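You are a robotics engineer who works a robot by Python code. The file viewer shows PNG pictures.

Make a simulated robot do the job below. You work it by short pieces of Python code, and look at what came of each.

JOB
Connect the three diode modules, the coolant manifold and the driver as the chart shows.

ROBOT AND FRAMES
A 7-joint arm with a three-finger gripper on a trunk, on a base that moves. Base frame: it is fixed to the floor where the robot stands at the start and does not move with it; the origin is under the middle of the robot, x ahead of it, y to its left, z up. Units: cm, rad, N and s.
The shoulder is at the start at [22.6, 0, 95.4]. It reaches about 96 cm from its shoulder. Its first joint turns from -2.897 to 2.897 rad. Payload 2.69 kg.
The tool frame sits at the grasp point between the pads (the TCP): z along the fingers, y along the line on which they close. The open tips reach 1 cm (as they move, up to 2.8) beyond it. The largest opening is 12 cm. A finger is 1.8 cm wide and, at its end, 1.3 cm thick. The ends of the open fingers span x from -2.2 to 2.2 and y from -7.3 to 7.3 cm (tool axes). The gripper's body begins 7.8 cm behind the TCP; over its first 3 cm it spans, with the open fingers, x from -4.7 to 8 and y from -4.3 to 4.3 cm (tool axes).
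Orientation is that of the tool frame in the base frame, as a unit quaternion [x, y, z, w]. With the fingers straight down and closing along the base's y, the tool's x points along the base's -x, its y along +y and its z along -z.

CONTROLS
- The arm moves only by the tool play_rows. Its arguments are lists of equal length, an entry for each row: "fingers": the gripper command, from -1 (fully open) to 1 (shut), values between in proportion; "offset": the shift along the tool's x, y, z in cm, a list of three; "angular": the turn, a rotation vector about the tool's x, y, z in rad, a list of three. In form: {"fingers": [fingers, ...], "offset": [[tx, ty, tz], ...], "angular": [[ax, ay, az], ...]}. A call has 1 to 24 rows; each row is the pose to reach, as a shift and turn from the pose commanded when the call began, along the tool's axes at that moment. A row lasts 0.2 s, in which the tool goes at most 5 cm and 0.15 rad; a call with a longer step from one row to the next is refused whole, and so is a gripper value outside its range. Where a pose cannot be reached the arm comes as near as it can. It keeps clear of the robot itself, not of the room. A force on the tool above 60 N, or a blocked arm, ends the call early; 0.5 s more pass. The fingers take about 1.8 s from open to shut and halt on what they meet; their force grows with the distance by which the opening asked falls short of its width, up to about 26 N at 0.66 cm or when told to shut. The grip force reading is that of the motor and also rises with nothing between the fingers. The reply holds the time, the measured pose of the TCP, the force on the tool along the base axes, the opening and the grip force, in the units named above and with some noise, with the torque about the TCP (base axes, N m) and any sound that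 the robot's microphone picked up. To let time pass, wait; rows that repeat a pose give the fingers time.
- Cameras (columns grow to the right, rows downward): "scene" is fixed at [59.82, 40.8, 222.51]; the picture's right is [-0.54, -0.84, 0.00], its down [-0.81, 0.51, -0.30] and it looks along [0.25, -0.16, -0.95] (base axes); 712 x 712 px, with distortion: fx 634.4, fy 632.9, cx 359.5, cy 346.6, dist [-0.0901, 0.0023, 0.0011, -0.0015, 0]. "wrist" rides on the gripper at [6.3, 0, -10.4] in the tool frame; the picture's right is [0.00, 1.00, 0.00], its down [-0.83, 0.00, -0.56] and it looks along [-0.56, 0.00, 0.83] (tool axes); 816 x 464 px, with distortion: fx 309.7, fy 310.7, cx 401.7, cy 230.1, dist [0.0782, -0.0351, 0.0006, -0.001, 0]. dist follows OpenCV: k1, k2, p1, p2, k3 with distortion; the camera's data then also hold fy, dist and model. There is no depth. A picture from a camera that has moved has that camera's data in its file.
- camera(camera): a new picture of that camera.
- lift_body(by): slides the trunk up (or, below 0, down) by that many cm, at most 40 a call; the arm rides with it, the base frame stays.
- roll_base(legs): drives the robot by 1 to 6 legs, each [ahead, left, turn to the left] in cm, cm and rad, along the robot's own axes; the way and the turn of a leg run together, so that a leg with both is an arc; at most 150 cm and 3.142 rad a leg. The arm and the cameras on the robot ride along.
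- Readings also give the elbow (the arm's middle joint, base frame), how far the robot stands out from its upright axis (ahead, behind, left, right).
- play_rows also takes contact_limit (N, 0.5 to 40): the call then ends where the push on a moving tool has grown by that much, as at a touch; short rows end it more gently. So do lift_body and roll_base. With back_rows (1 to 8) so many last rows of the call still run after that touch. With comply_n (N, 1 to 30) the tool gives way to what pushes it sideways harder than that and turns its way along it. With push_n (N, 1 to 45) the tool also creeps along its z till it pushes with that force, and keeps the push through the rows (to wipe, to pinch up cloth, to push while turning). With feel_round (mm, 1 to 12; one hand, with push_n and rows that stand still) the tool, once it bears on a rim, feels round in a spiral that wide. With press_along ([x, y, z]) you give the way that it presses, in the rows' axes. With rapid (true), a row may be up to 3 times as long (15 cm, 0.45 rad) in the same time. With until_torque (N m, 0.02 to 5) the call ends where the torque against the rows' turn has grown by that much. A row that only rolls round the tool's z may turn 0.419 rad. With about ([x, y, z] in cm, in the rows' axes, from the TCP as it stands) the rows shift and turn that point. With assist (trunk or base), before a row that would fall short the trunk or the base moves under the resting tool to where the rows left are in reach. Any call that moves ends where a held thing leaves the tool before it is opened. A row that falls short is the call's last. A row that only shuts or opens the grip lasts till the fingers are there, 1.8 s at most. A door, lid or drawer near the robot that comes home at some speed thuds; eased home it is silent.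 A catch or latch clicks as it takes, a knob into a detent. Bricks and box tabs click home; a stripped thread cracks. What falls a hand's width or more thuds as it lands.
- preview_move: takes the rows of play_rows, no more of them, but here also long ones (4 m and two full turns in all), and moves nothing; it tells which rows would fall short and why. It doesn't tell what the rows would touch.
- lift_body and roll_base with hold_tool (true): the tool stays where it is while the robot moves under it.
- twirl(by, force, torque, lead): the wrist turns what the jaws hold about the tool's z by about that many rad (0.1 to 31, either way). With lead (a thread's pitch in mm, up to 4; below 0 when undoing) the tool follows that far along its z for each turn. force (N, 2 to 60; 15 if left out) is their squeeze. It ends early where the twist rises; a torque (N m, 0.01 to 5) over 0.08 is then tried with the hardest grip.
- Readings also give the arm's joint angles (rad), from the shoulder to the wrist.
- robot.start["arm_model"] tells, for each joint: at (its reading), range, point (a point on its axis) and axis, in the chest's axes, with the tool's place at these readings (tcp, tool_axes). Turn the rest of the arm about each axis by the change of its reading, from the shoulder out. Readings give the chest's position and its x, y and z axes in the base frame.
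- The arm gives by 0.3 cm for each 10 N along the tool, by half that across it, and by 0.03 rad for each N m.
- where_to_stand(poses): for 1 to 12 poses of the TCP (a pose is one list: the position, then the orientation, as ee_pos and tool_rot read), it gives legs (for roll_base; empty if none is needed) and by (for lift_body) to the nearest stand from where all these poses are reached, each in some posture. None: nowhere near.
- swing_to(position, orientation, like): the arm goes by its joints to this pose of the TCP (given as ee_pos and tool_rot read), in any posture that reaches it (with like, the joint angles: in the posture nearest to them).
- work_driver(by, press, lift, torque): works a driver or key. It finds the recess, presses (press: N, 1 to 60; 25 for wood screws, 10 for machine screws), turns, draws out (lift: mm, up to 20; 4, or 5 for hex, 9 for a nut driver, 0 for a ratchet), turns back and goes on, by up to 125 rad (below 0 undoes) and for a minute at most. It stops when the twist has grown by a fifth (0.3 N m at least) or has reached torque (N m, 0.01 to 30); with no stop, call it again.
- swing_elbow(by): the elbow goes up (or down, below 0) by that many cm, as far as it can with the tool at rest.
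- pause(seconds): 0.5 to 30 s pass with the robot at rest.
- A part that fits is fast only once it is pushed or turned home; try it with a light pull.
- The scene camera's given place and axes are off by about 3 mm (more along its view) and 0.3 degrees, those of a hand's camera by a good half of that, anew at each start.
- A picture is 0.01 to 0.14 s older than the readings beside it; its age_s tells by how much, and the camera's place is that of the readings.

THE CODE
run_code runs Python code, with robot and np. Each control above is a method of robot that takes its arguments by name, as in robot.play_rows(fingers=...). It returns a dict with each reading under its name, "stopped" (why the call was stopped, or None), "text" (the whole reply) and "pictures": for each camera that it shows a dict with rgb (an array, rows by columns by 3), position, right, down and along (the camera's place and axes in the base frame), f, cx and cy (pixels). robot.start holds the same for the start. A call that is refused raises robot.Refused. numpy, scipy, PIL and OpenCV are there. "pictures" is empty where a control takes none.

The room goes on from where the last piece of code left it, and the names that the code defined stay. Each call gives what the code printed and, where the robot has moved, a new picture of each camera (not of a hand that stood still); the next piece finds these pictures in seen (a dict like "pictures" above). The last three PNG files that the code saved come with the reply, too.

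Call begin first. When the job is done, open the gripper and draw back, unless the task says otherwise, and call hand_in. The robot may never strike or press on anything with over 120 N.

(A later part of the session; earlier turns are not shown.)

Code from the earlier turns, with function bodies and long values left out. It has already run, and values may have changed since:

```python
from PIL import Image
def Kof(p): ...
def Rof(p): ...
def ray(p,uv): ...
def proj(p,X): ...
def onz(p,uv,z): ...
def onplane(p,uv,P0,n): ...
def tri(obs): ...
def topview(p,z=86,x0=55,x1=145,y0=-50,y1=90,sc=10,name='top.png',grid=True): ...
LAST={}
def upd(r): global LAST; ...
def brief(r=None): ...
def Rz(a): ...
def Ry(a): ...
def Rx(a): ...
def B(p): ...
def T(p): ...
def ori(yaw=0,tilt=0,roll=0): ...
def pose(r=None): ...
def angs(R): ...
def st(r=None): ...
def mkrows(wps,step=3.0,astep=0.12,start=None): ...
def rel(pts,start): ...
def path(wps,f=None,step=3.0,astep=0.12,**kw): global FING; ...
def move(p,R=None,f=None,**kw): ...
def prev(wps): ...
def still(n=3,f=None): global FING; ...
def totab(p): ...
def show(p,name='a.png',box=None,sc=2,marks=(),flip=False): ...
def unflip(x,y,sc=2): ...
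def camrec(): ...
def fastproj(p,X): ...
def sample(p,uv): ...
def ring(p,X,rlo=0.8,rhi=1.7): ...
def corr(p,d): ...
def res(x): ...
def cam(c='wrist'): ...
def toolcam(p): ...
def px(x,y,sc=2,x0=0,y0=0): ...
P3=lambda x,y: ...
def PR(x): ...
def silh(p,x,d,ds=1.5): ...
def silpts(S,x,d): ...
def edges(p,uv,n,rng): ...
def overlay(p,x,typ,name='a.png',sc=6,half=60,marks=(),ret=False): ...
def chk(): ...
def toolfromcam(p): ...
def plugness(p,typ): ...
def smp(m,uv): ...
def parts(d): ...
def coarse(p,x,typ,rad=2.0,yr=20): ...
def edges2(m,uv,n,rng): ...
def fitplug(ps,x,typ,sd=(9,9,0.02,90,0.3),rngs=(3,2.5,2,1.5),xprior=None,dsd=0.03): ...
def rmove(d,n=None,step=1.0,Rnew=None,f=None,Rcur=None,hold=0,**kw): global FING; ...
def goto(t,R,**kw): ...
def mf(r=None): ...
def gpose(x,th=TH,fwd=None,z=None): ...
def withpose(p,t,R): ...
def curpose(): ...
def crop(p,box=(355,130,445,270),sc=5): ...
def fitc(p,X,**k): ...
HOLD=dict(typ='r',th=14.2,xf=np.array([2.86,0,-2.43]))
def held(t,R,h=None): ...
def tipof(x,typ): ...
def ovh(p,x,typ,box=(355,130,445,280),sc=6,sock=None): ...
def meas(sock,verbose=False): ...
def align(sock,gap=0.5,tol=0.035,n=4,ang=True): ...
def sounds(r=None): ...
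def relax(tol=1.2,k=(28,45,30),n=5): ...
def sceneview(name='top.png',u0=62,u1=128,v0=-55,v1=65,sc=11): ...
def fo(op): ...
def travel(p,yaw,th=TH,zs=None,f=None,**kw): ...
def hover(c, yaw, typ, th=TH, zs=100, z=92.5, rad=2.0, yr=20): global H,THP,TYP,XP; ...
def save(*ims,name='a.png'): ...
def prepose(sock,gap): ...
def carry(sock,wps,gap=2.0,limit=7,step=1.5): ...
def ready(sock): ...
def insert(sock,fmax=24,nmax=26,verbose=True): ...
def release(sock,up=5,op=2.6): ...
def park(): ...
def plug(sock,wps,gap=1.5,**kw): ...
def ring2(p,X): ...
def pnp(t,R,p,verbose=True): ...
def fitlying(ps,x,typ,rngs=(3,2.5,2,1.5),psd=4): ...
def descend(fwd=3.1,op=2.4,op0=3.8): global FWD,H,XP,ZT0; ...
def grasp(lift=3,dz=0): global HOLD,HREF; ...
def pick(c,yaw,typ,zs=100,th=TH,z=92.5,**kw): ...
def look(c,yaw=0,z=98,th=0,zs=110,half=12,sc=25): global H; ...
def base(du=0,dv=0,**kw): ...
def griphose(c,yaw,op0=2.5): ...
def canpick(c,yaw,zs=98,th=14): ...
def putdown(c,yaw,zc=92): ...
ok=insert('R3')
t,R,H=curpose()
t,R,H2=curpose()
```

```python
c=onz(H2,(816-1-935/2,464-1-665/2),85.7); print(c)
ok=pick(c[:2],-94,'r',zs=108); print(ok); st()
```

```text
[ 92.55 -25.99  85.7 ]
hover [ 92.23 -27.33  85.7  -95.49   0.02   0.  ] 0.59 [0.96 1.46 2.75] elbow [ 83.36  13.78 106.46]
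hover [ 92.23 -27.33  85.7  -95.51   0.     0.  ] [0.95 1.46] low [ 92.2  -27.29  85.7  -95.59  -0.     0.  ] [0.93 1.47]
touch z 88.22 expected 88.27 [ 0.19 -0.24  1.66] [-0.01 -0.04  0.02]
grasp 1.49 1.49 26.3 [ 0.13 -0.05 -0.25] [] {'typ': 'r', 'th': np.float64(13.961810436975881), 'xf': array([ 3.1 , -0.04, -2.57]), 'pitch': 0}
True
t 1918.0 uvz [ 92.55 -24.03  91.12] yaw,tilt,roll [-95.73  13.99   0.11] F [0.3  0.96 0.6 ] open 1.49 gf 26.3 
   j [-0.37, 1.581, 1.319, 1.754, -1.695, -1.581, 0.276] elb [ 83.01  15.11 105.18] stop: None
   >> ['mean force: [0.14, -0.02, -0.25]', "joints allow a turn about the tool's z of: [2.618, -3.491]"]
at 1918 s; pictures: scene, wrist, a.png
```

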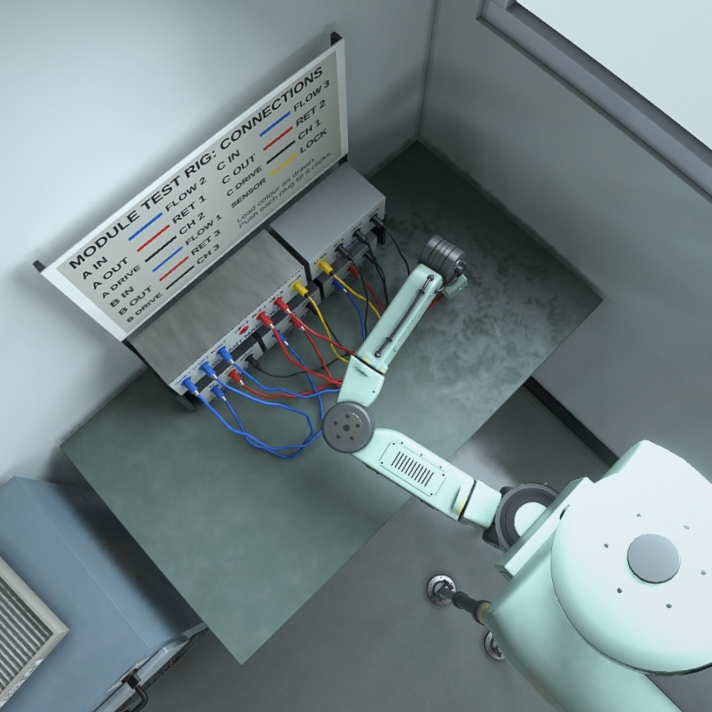

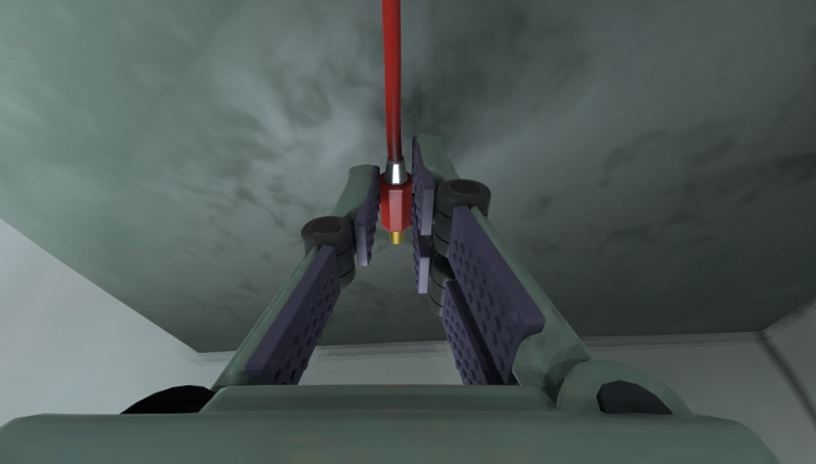

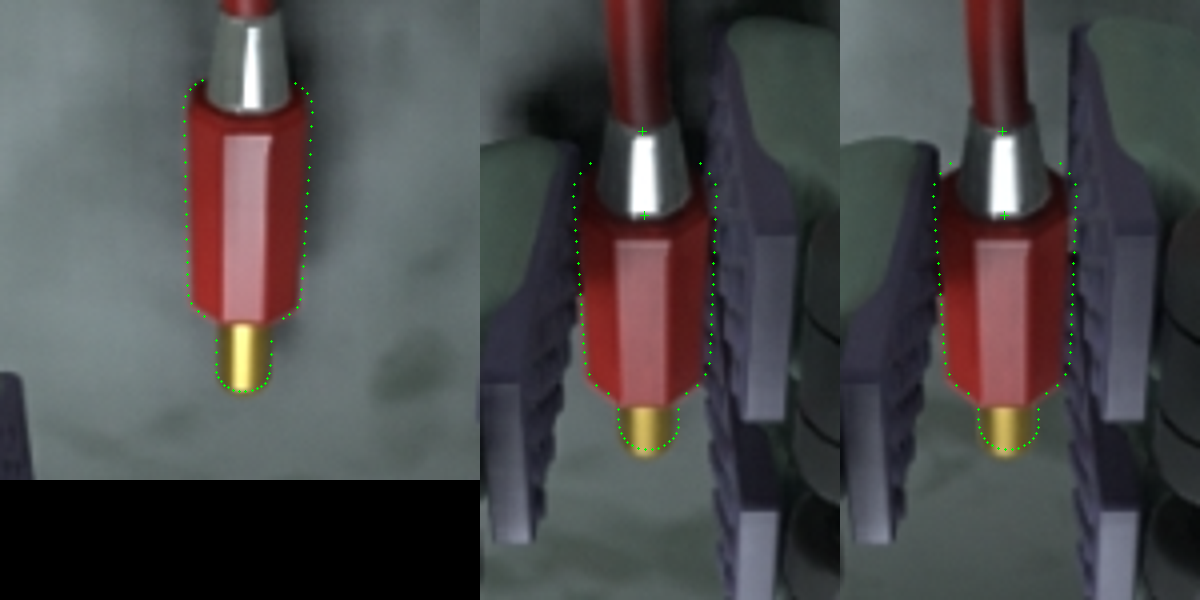

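```python
HOLD['xf'][:2]=[3.17,-0.07]
path([((86,-22,93),ori(-105,14)),((80,-18,95),ori(-115,14))],step=1.5,astep=0.08,contact_limit=4); st()
base(-15,hold_tool=True); st()
w=[((71,-9,96),ori(-130,14)),((63,2,97),ori(-148,14)),((59,14,98),ori(-160,14))]
prev(w)
```

```text
t 1924.4 uvz [ 80.05 -18.07  95.25] yaw,tilt,roll [-114.89   14.24   -0.12] F [-0.33 -0.14 -0.5 ] open 1.49 gf 25.5 
   j [-0.541, 1.595, 1.168, 2.126, -1.906, -1.667, 0.36] elb [ 80.74  20.9  105.79] stop: None
   >> ["joints allow a turn about the tool's z of: [2.618, -3.665]"]
base [10.92  4.84  0.  ] 0.206 None [ 79.91 -18.2   95.29]
t 1927.9 uvz [ 79.91 -18.2   95.29] yaw,tilt,roll [-114.89   14.15   -0.05] F [-0.61  0.02  1.  ] open 1.49 gf 25.2 
   j [-0.442, 1.595, 1.229, 1.651, -1.803, -1.731, 0.744] elb [ 67.55  17.75 105.77] stop: None
every row is in reach
at 1928 s; pictures: scene, wrist
```

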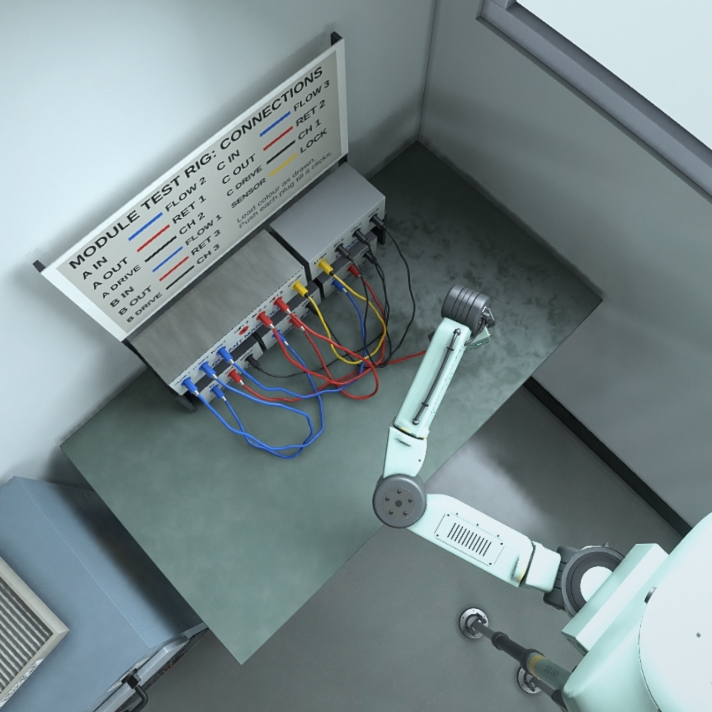

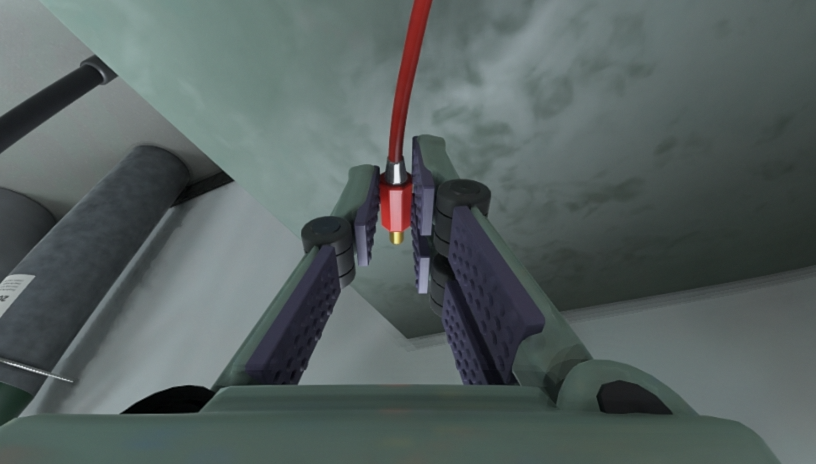

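```python
path(w,step=1.5,astep=0.08,contact_limit=3.5); still(3); st(); print(mf())
p=sceneview(u0=50,u1=122,v0=-35,v1=50,sc=12)
```

```text
t 1945.8 uvz [59.04 14.13 97.99] yaw,tilt,roll [-159.88   14.22    0.04] F [-0.39  0.59 -0.2 ] open 1.49 gf 25.6 
   j [-1.55, 1.847, 1.164, 2.264, -2.274, -1.785, 1.958] elb [ 37.22  39.19 114.84] stop: None
   >> ['mean force: [-0.22, -0.42, 0.11]', "joints allow a turn about the tool's z of: [1.222, -0.349]"]
[-0.3  -0.37  0.11]
at 1946 s; pictures: scene, wrist, top.png
```

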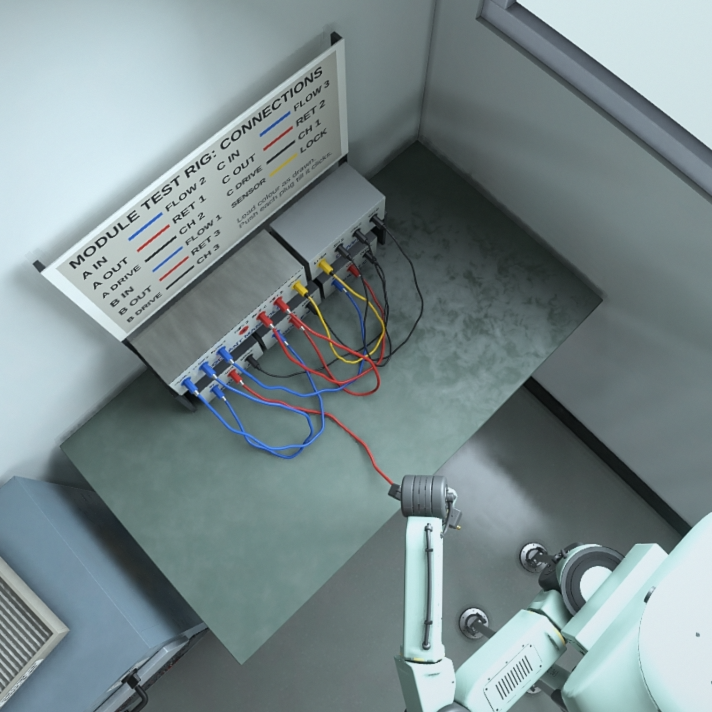

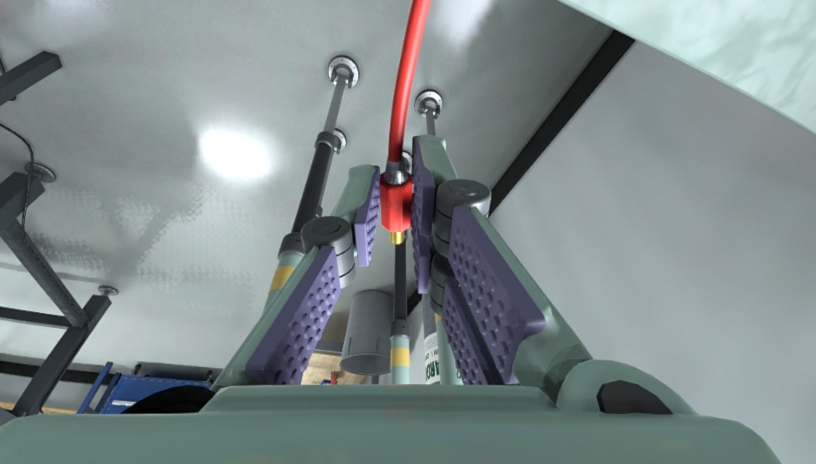

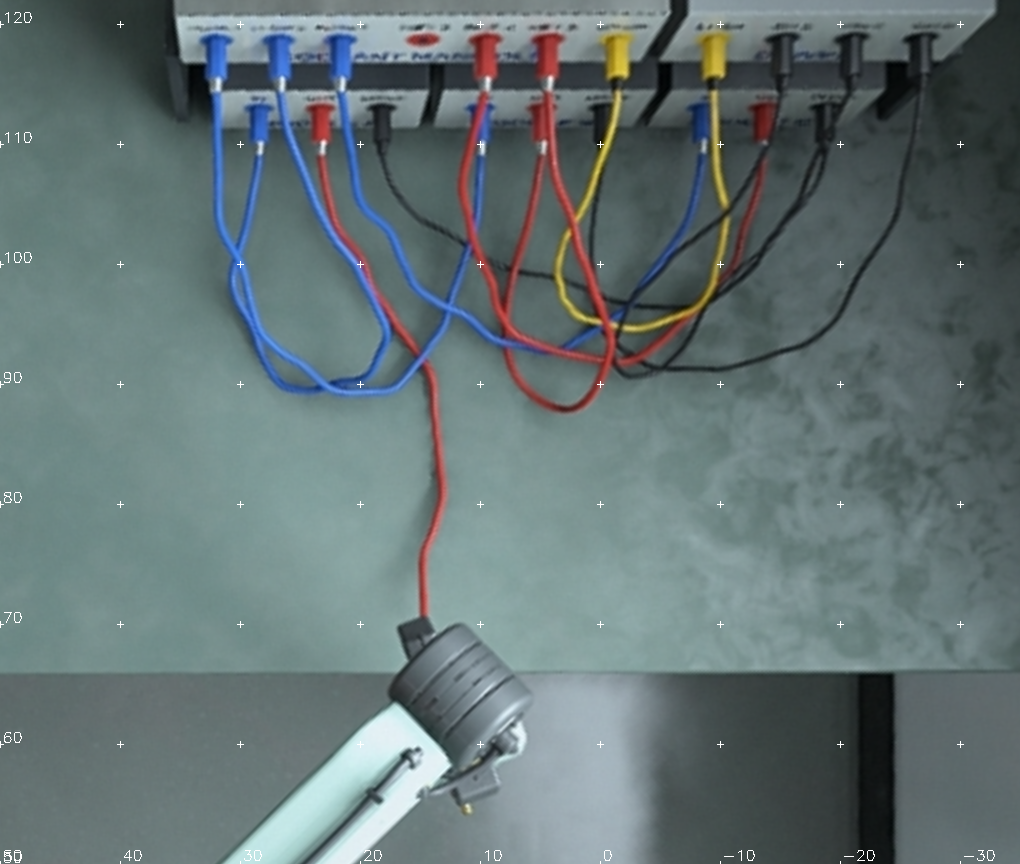

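```python
w=[((65,14,106),ori(-120,14)),((71,14,110),ori(-70,14)),((78,15,112),ori(-25,14))]
prev(w)
path(w,step=1.5,astep=0.08,contact_limit=4); still(3); st(); print(mf())
if not LAST['stopped']:
    base(15,hold_tool=True); st()
print(prepose('R1',1.5)[0])
```

```text
every row is in reach
t 1957.1 uvz [ 78.02  14.75 112.16] yaw,tilt,roll [-25.11  14.11   0.07] F [ 1.08 -0.22  0.4 ] open 1.49 gf 25.6 
   j [-1.297, 2.002, 1.068, 1.749, -2.065, -1.696, -0.211] elb [ 44.99  35.23 120.27] stop: None
   >> ['mean force: [0.03, 0.21, -0.37]', "joints allow a turn about the tool's z of: [3.316, -0.175]"]
[ 0.07  0.2  -0.37]
base [25.85  4.92  0.  ] 0.209 None [ 77.91  14.78 112.16]
t 1960.7 uvz [ 77.91  14.78 112.16] yaw,tilt,roll [-25.11  14.11   0.07] F [ 0.   0.  -1.2] open 1.49 gf 25.5 
   j [-1.625, 1.901, 0.764, 2.126, -2.248, -1.765, -0.342] elb [ 48.99  38.62 117.75] stop: None
[105.82  16.92 107.  ]
at 1961 s; pictures: scene, wrist
```

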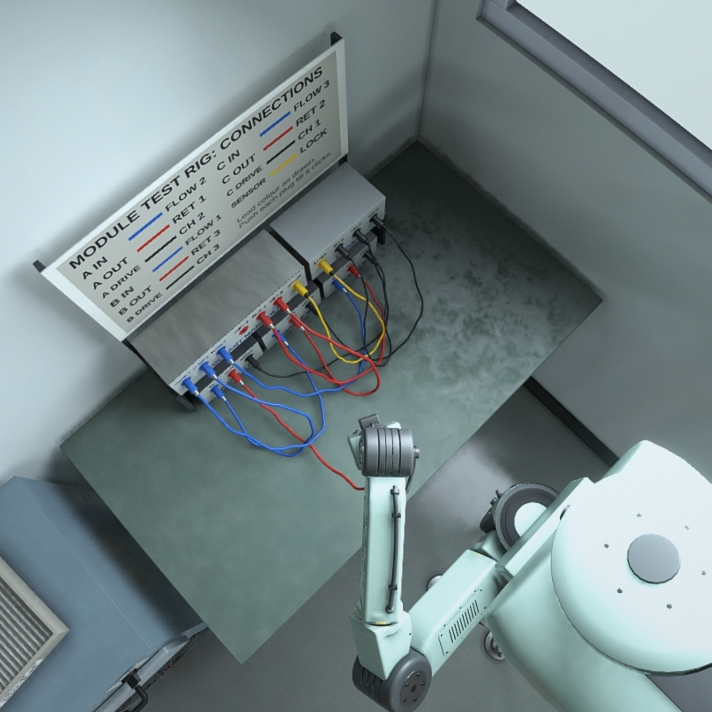

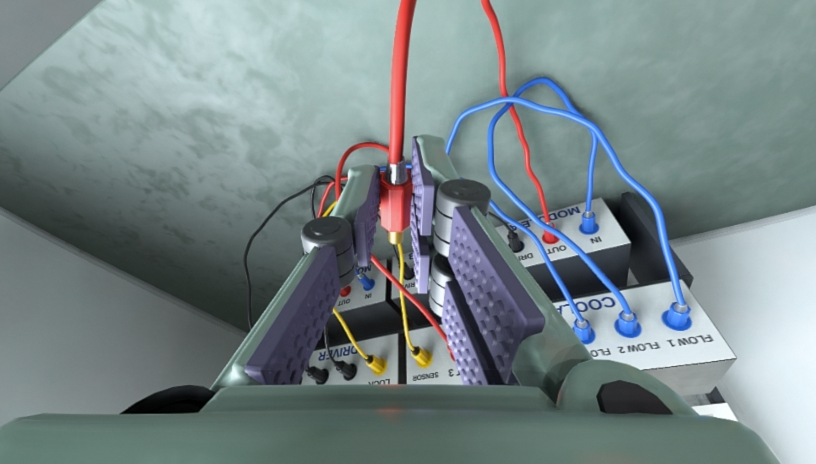

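```python
prev([((90,16.5,111.5),ori(0,14)),((101,16.9,110),ori(0,14)),prepose('R1',1.5)])
ok=carry('R1',[(90,16.5,111.5,0),(101,16.9,110,0)],limit=4,gap=1.5); st()
if ok: save(ready('R1'))
```

```text
every row is in reach
carried [105.84  16.94 107.14] [-0.23 13.86  0.14] [-0.42  0.41 -0.5 ] 1.49 elbow [ 68.95  31.27 118.01]
t 1973.5 uvz [105.84  16.94 107.14] yaw,tilt,roll [-0.23 13.86  0.14] F [ 0.71  0.47 -0.9 ] open 1.49 gf 25.9 
   j [-0.993, 1.95, 1.299, 1.421, -1.799, -1.669, -0.501] elb [ 68.95  31.27 118.01] stop: None
   >> ['mean force: [-0.49, 0.32, -0.5]', "joints allow a turn about the tool's z of: [3.491, -2.443]"]
  err [-1.52  0.1   0.1 ] yaw,pitch [ 0.15 -0.23]
  err [-0.56  0.04  0.02] yaw,pitch [ 0.15 -0.24]
  err [-0.49 -0.03  0.02] yaw,pitch [ 0.15 -0.25]
at 1975 s; pictures: scene, wrist, a.png
```

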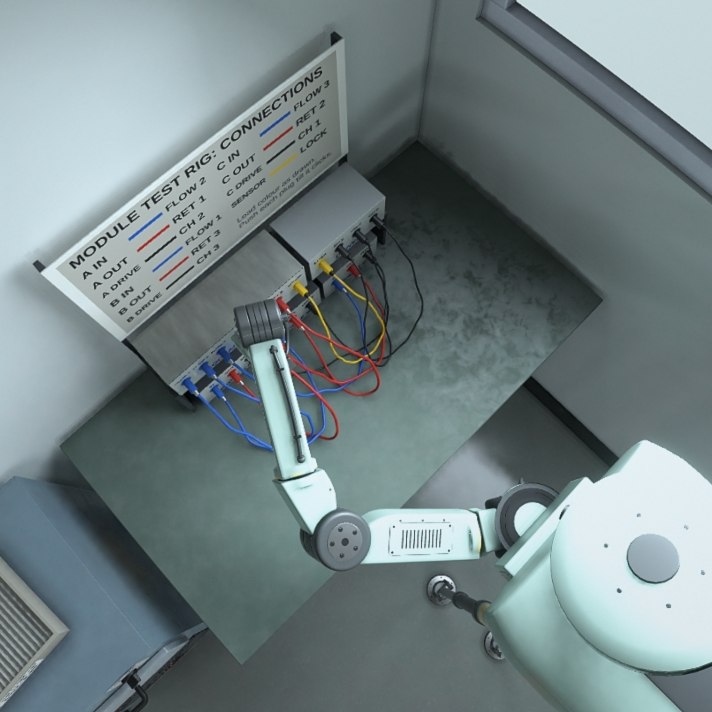

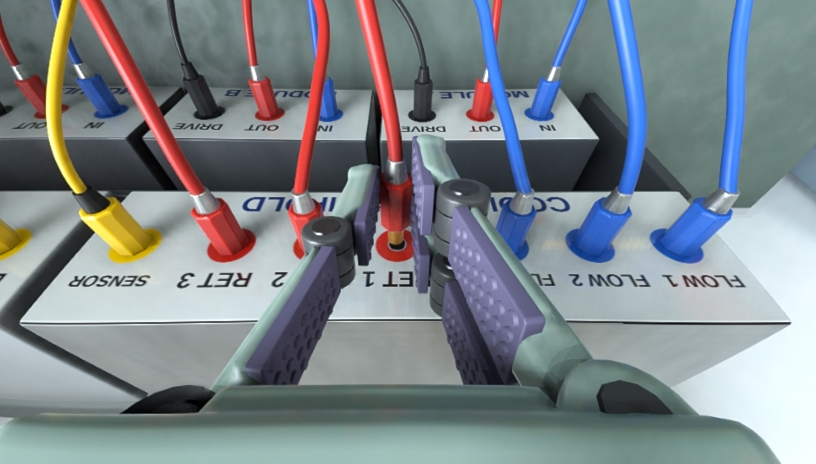

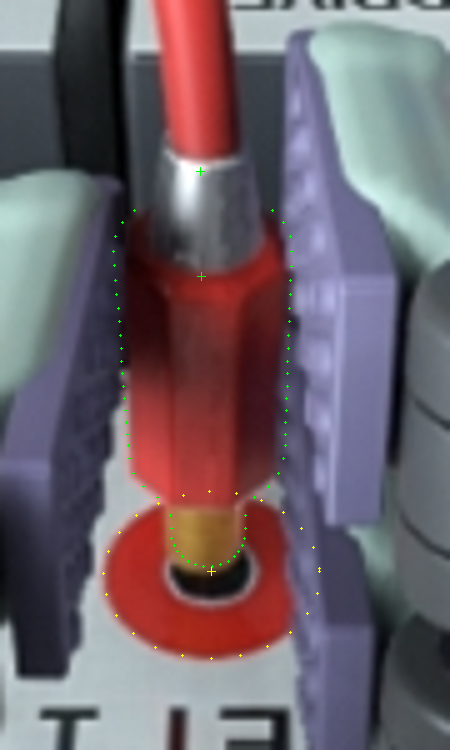

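```python
rmove([0,0.05,0],hold=3)
ok=insert('R1'); print(ok)
if ok: save(release('R1'))
st()
```

```text
-0.13:-0/0.1/0.0 0.01:-0/-0.1/0.3 0.14:0/0.1/0.1 0.23:2/0.4/0.1 0.34:5/0.5/-0.4 0.51:4/0.0/-0.6 0.64:4/0.1/-0.7 0.74:6/-0.6/-0.9 0.79:8/-0.2/0.8 0.86:10/-0.7/1.1 0.91:12/-0.6/-0.7 0.95:14/0.7/-1.0 1.21:12/0.6/0.5 1.37:13/-0.8/-1.1['heard: snap'] 1.38:17/-1.0/-0.0
INSERT R1 snapped err [ 1.38  0.05 -0.01] T [-0.01  0.41 -0.01]
True
pull test [5.6  1.51 1.95] depth 1.38 -> 1.38 []
released []
t 2003.2 uvz [105.34  16.78 111.95] yaw,tilt,roll [ 0.14 13.88  0.32] F [ 0.14  0.18 -0.2 ] open 2.59 gf 0.0 
   j [-0.969, 2.014, 1.257, 1.332, -1.836, -1.737, -0.471] elb [ 69.48  30.06 120.15] stop: None
   >> ["joints allow a turn about the tool's z of: [3.491, -2.443]"]
at 2003 s; pictures: scene, wrist, a.png
```

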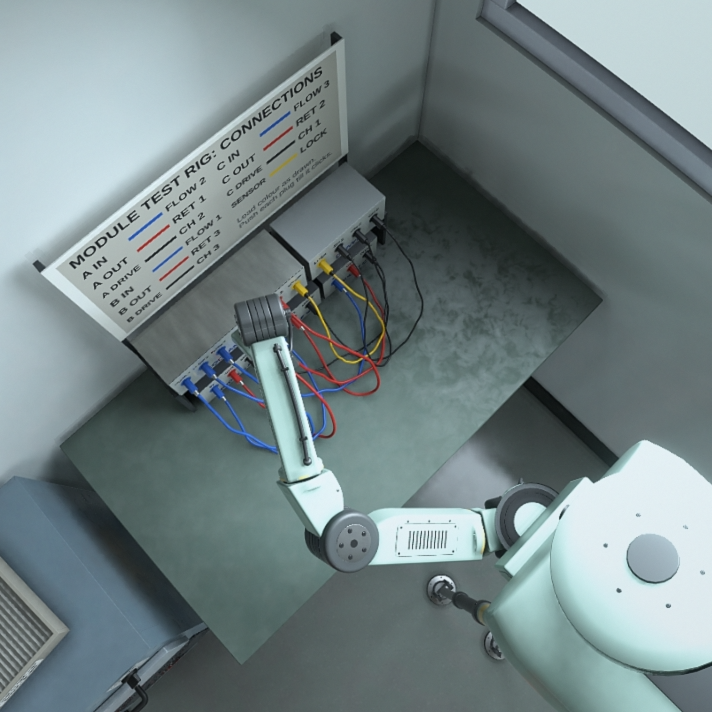

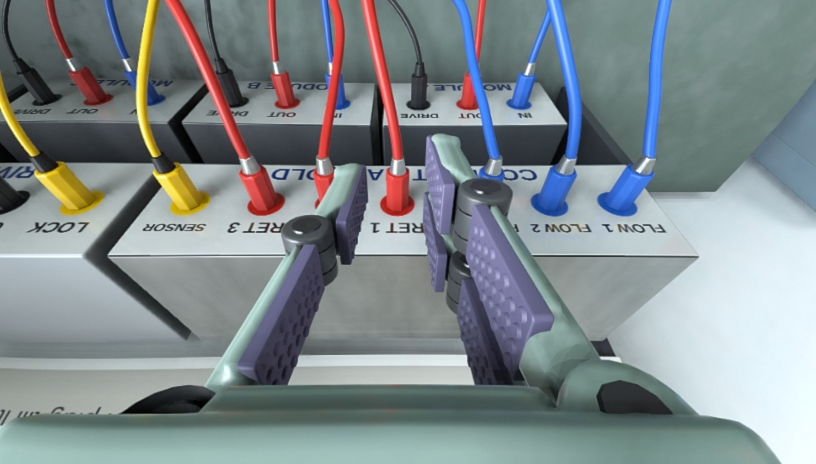

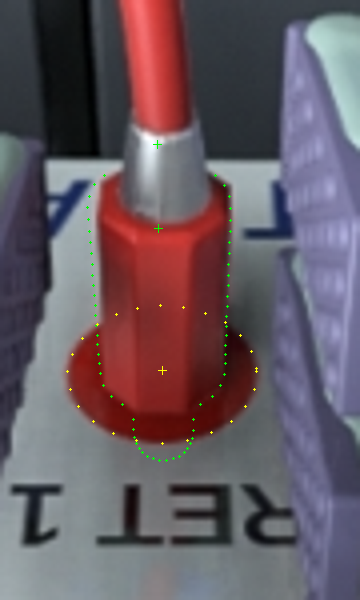

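```python
ims=[]
for v in [24,5,-15]:
    travel((101,v,113),0,0,zs=113.5,f=-1.0); still(6); t,R,Hh=curpose(); print(t,angs(R),mf(),sounds())
    ims.append(Hh)
for n,Hh in zip('abc',ims):
    Image.fromarray(Hh['rgb'][::-1,::-1][60:400,150:680]).resize((1590,1020),Image.LANCZOS).save(n+'.png')
```

```text
[100.94  24.23 113.04] [ 0.2   0.16 -0.07] [-0.27  0.01  0.26] []
[101.1    5.04 113.  ] [ 0.2  -0.19 -0.34] [-0.11  0.01  0.14] []
[101.06 -14.92 112.9 ] [0.27 0.01 0.22] [-0.04 -0.05 -0.15] []
at 2012 s; pictures: scene, wrist, a.png, b.png, c.png
```

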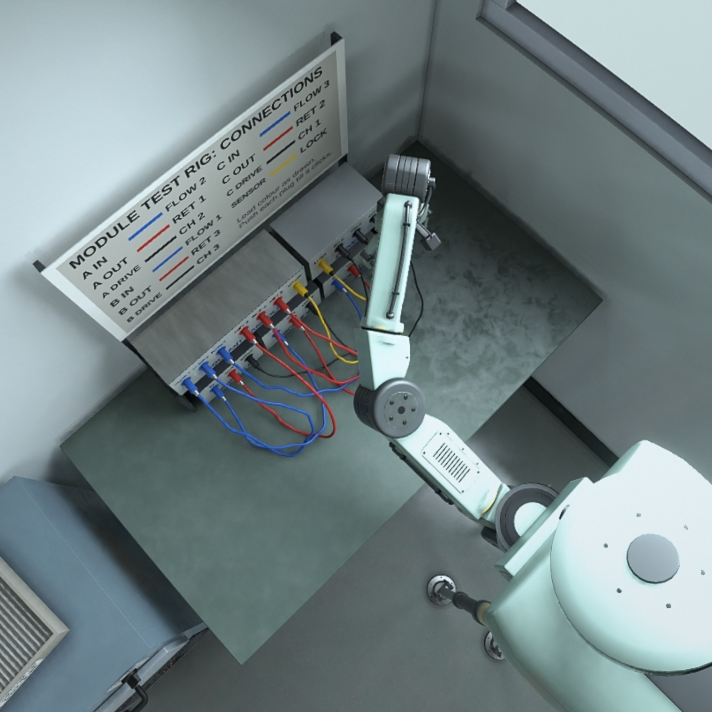

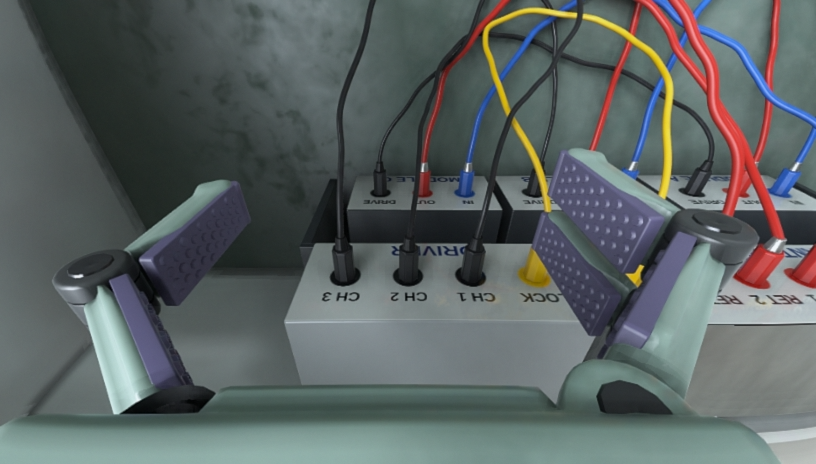

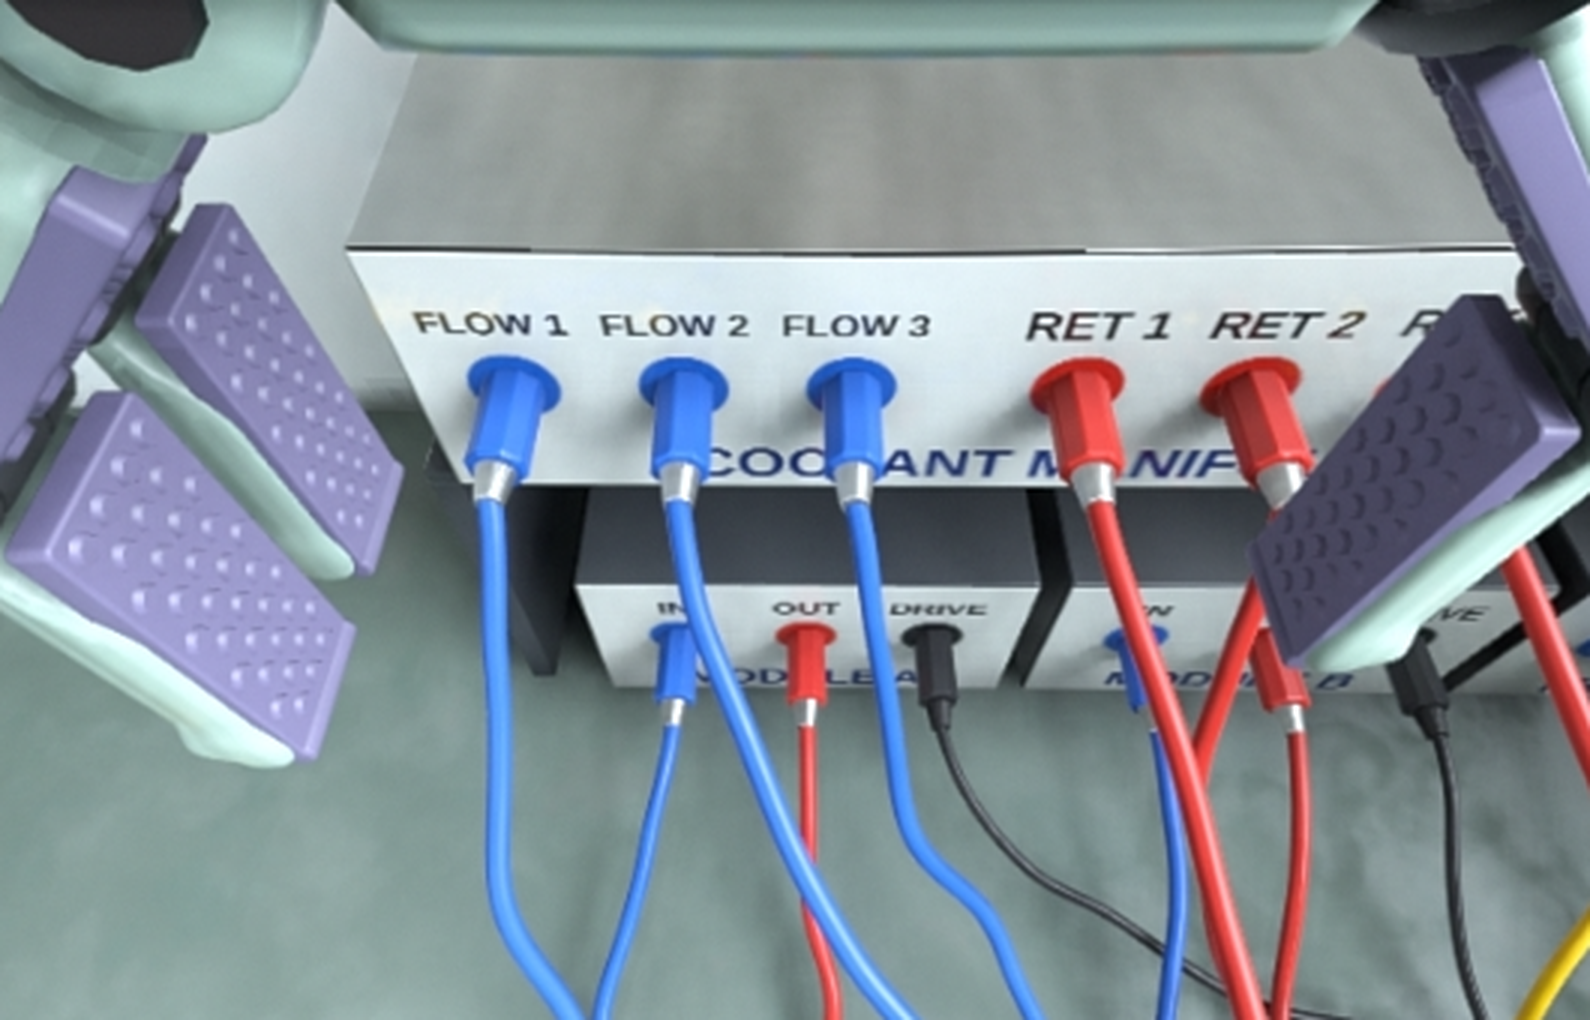

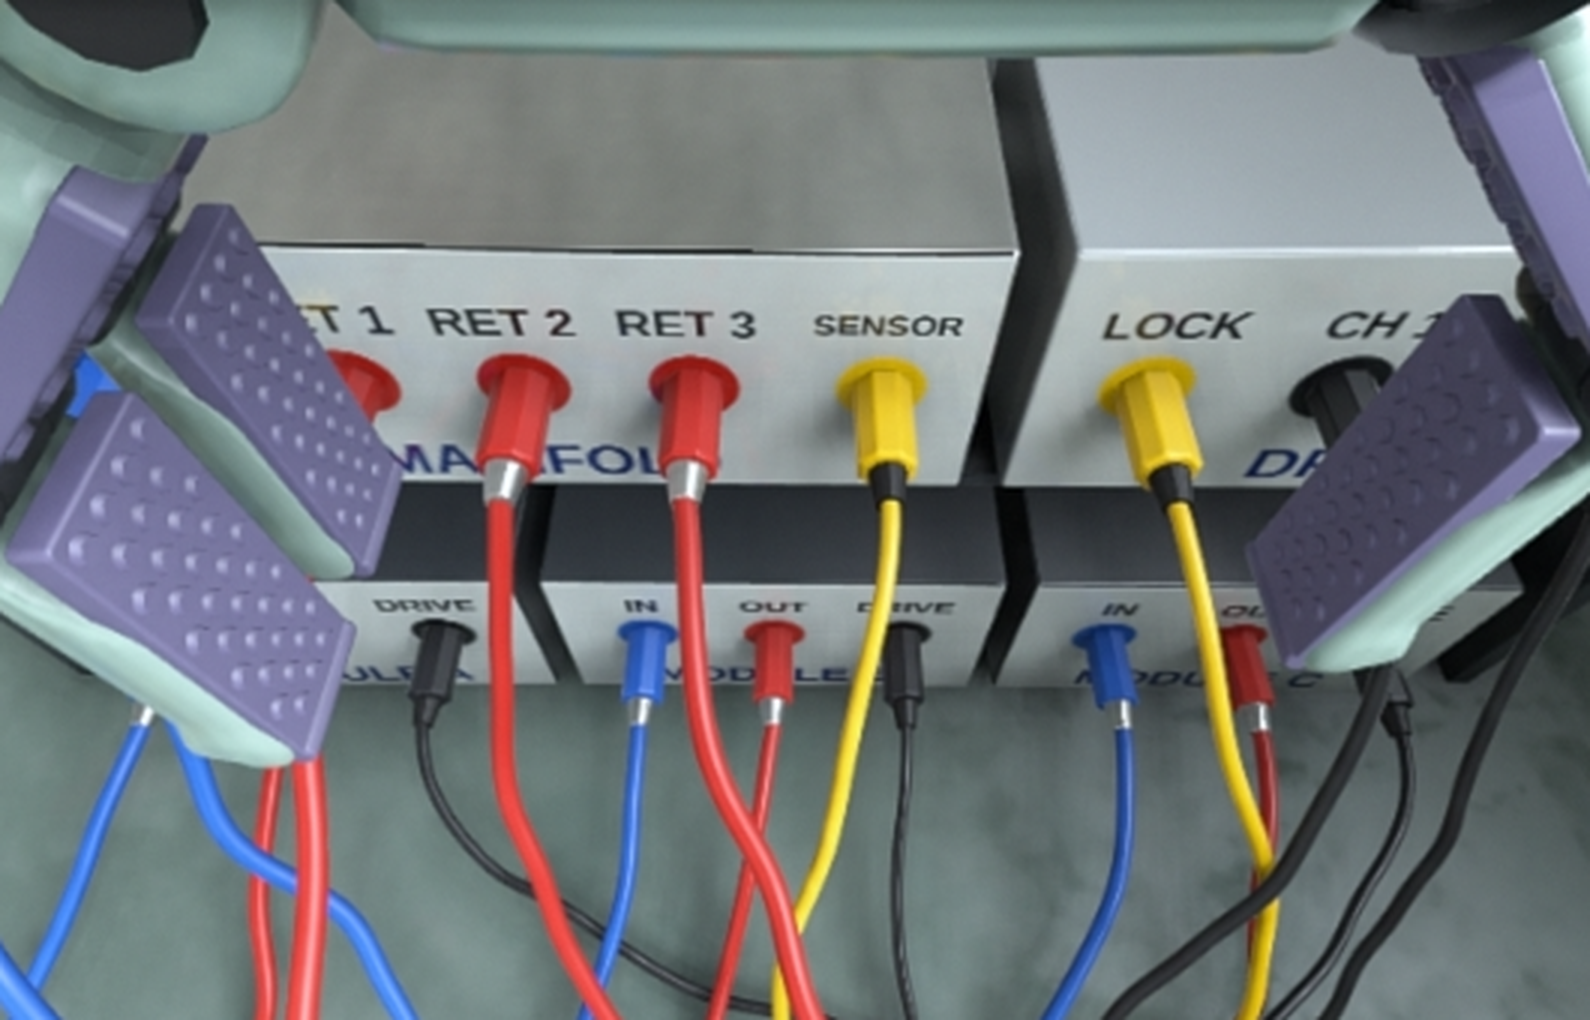

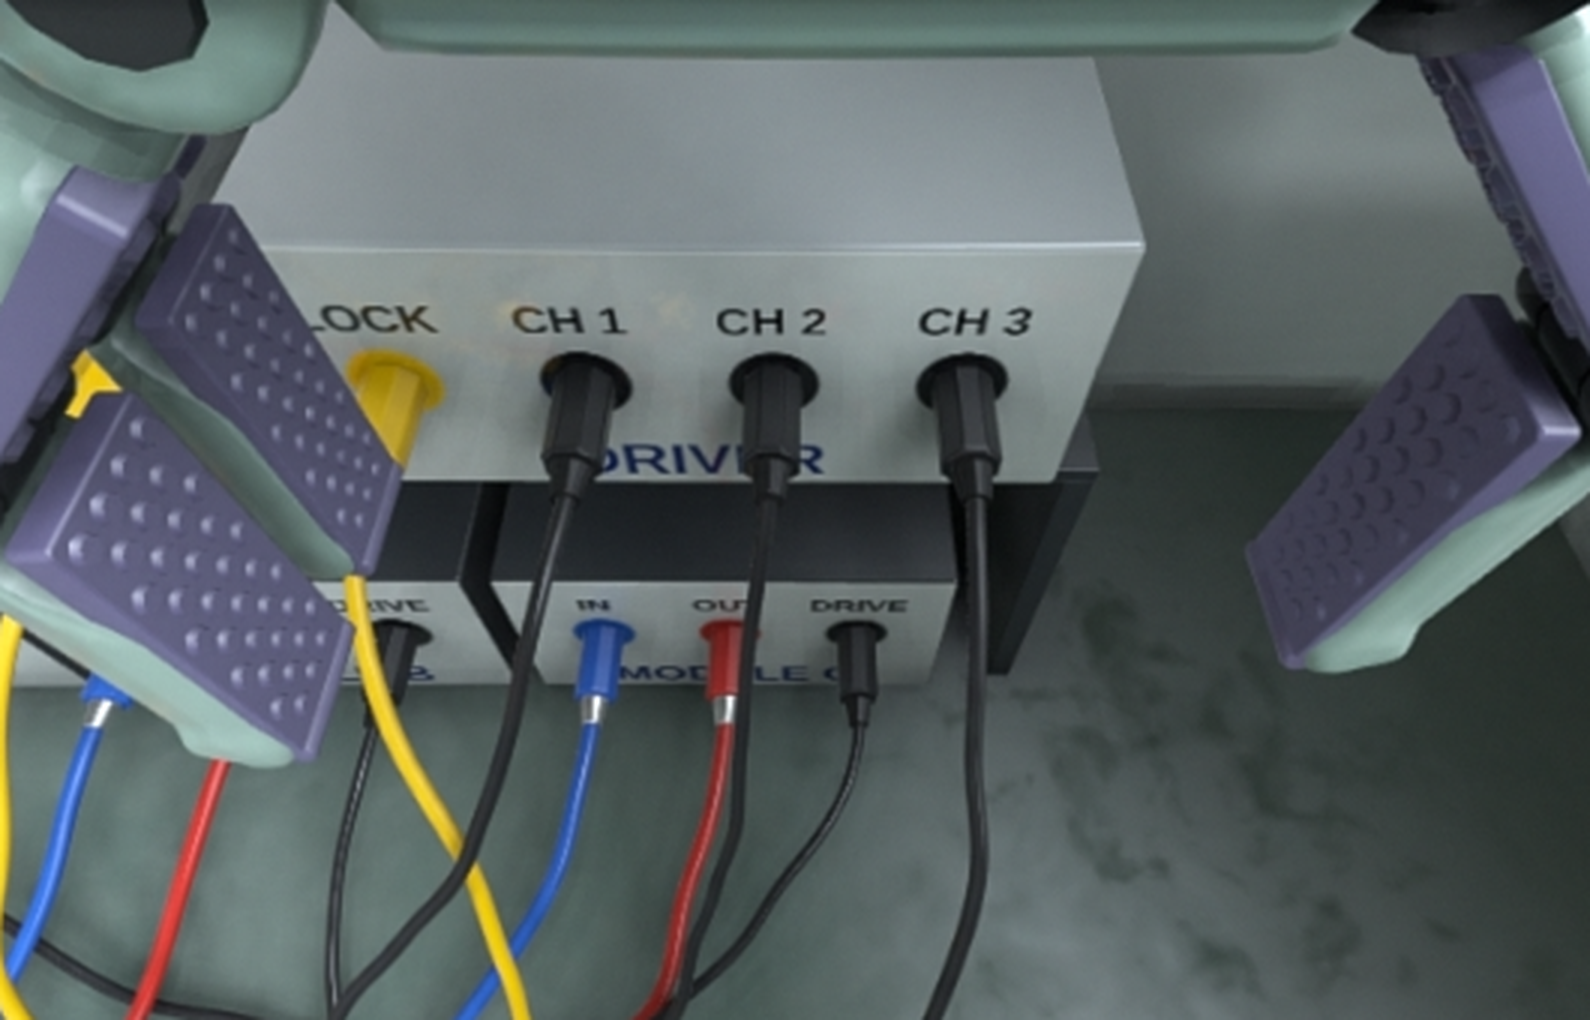

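```python
travel((86,-10,112),0,0,zs=113.5,f=-1.0); still(3); t,R,Hh=curpose()
Image.fromarray(Hh['rgb'][::-1,::-1][40:430,170:660]).resize((1470,1170),Image.LANCZOS).save('a.png')
travel((80,-10,120),0,0,zs=120,f=-1.0); base(-15); still(3); st()
p=sceneview('b.png',u0=78,u1=122,v0=-33,v1=40,sc=19)
im=Image.fromarray(p['rgb'][20:370,20:380]).resize((1440,1400),Image.LANCZOS).rotate(-36,Image.BICUBIC); im.save('c.png')
```

```text
base [10.72  5.3   0.  ] 0.206 None [ 70.91 -10.06 119.39]
t 2018.6 uvz [ 70.87 -10.05 119.37] yaw,tilt,roll [-0.21  0.09 -0.24] F [-0.1  -0.49 -0.2 ] open 12.02 gf 0.0 
   j [-0.607, 2.159, 1.033, 1.559, -2.227, -2.012, -1.262] elb [ 58.77  19.27 125.49] stop: None
   >> ['mean force: [0.1, -0.17, -0.24]', "joints allow a turn about the tool's z of: [4.189, -1.745]"]
at 2019 s; pictures: scene, wrist, a.png, b.png, c.png
```

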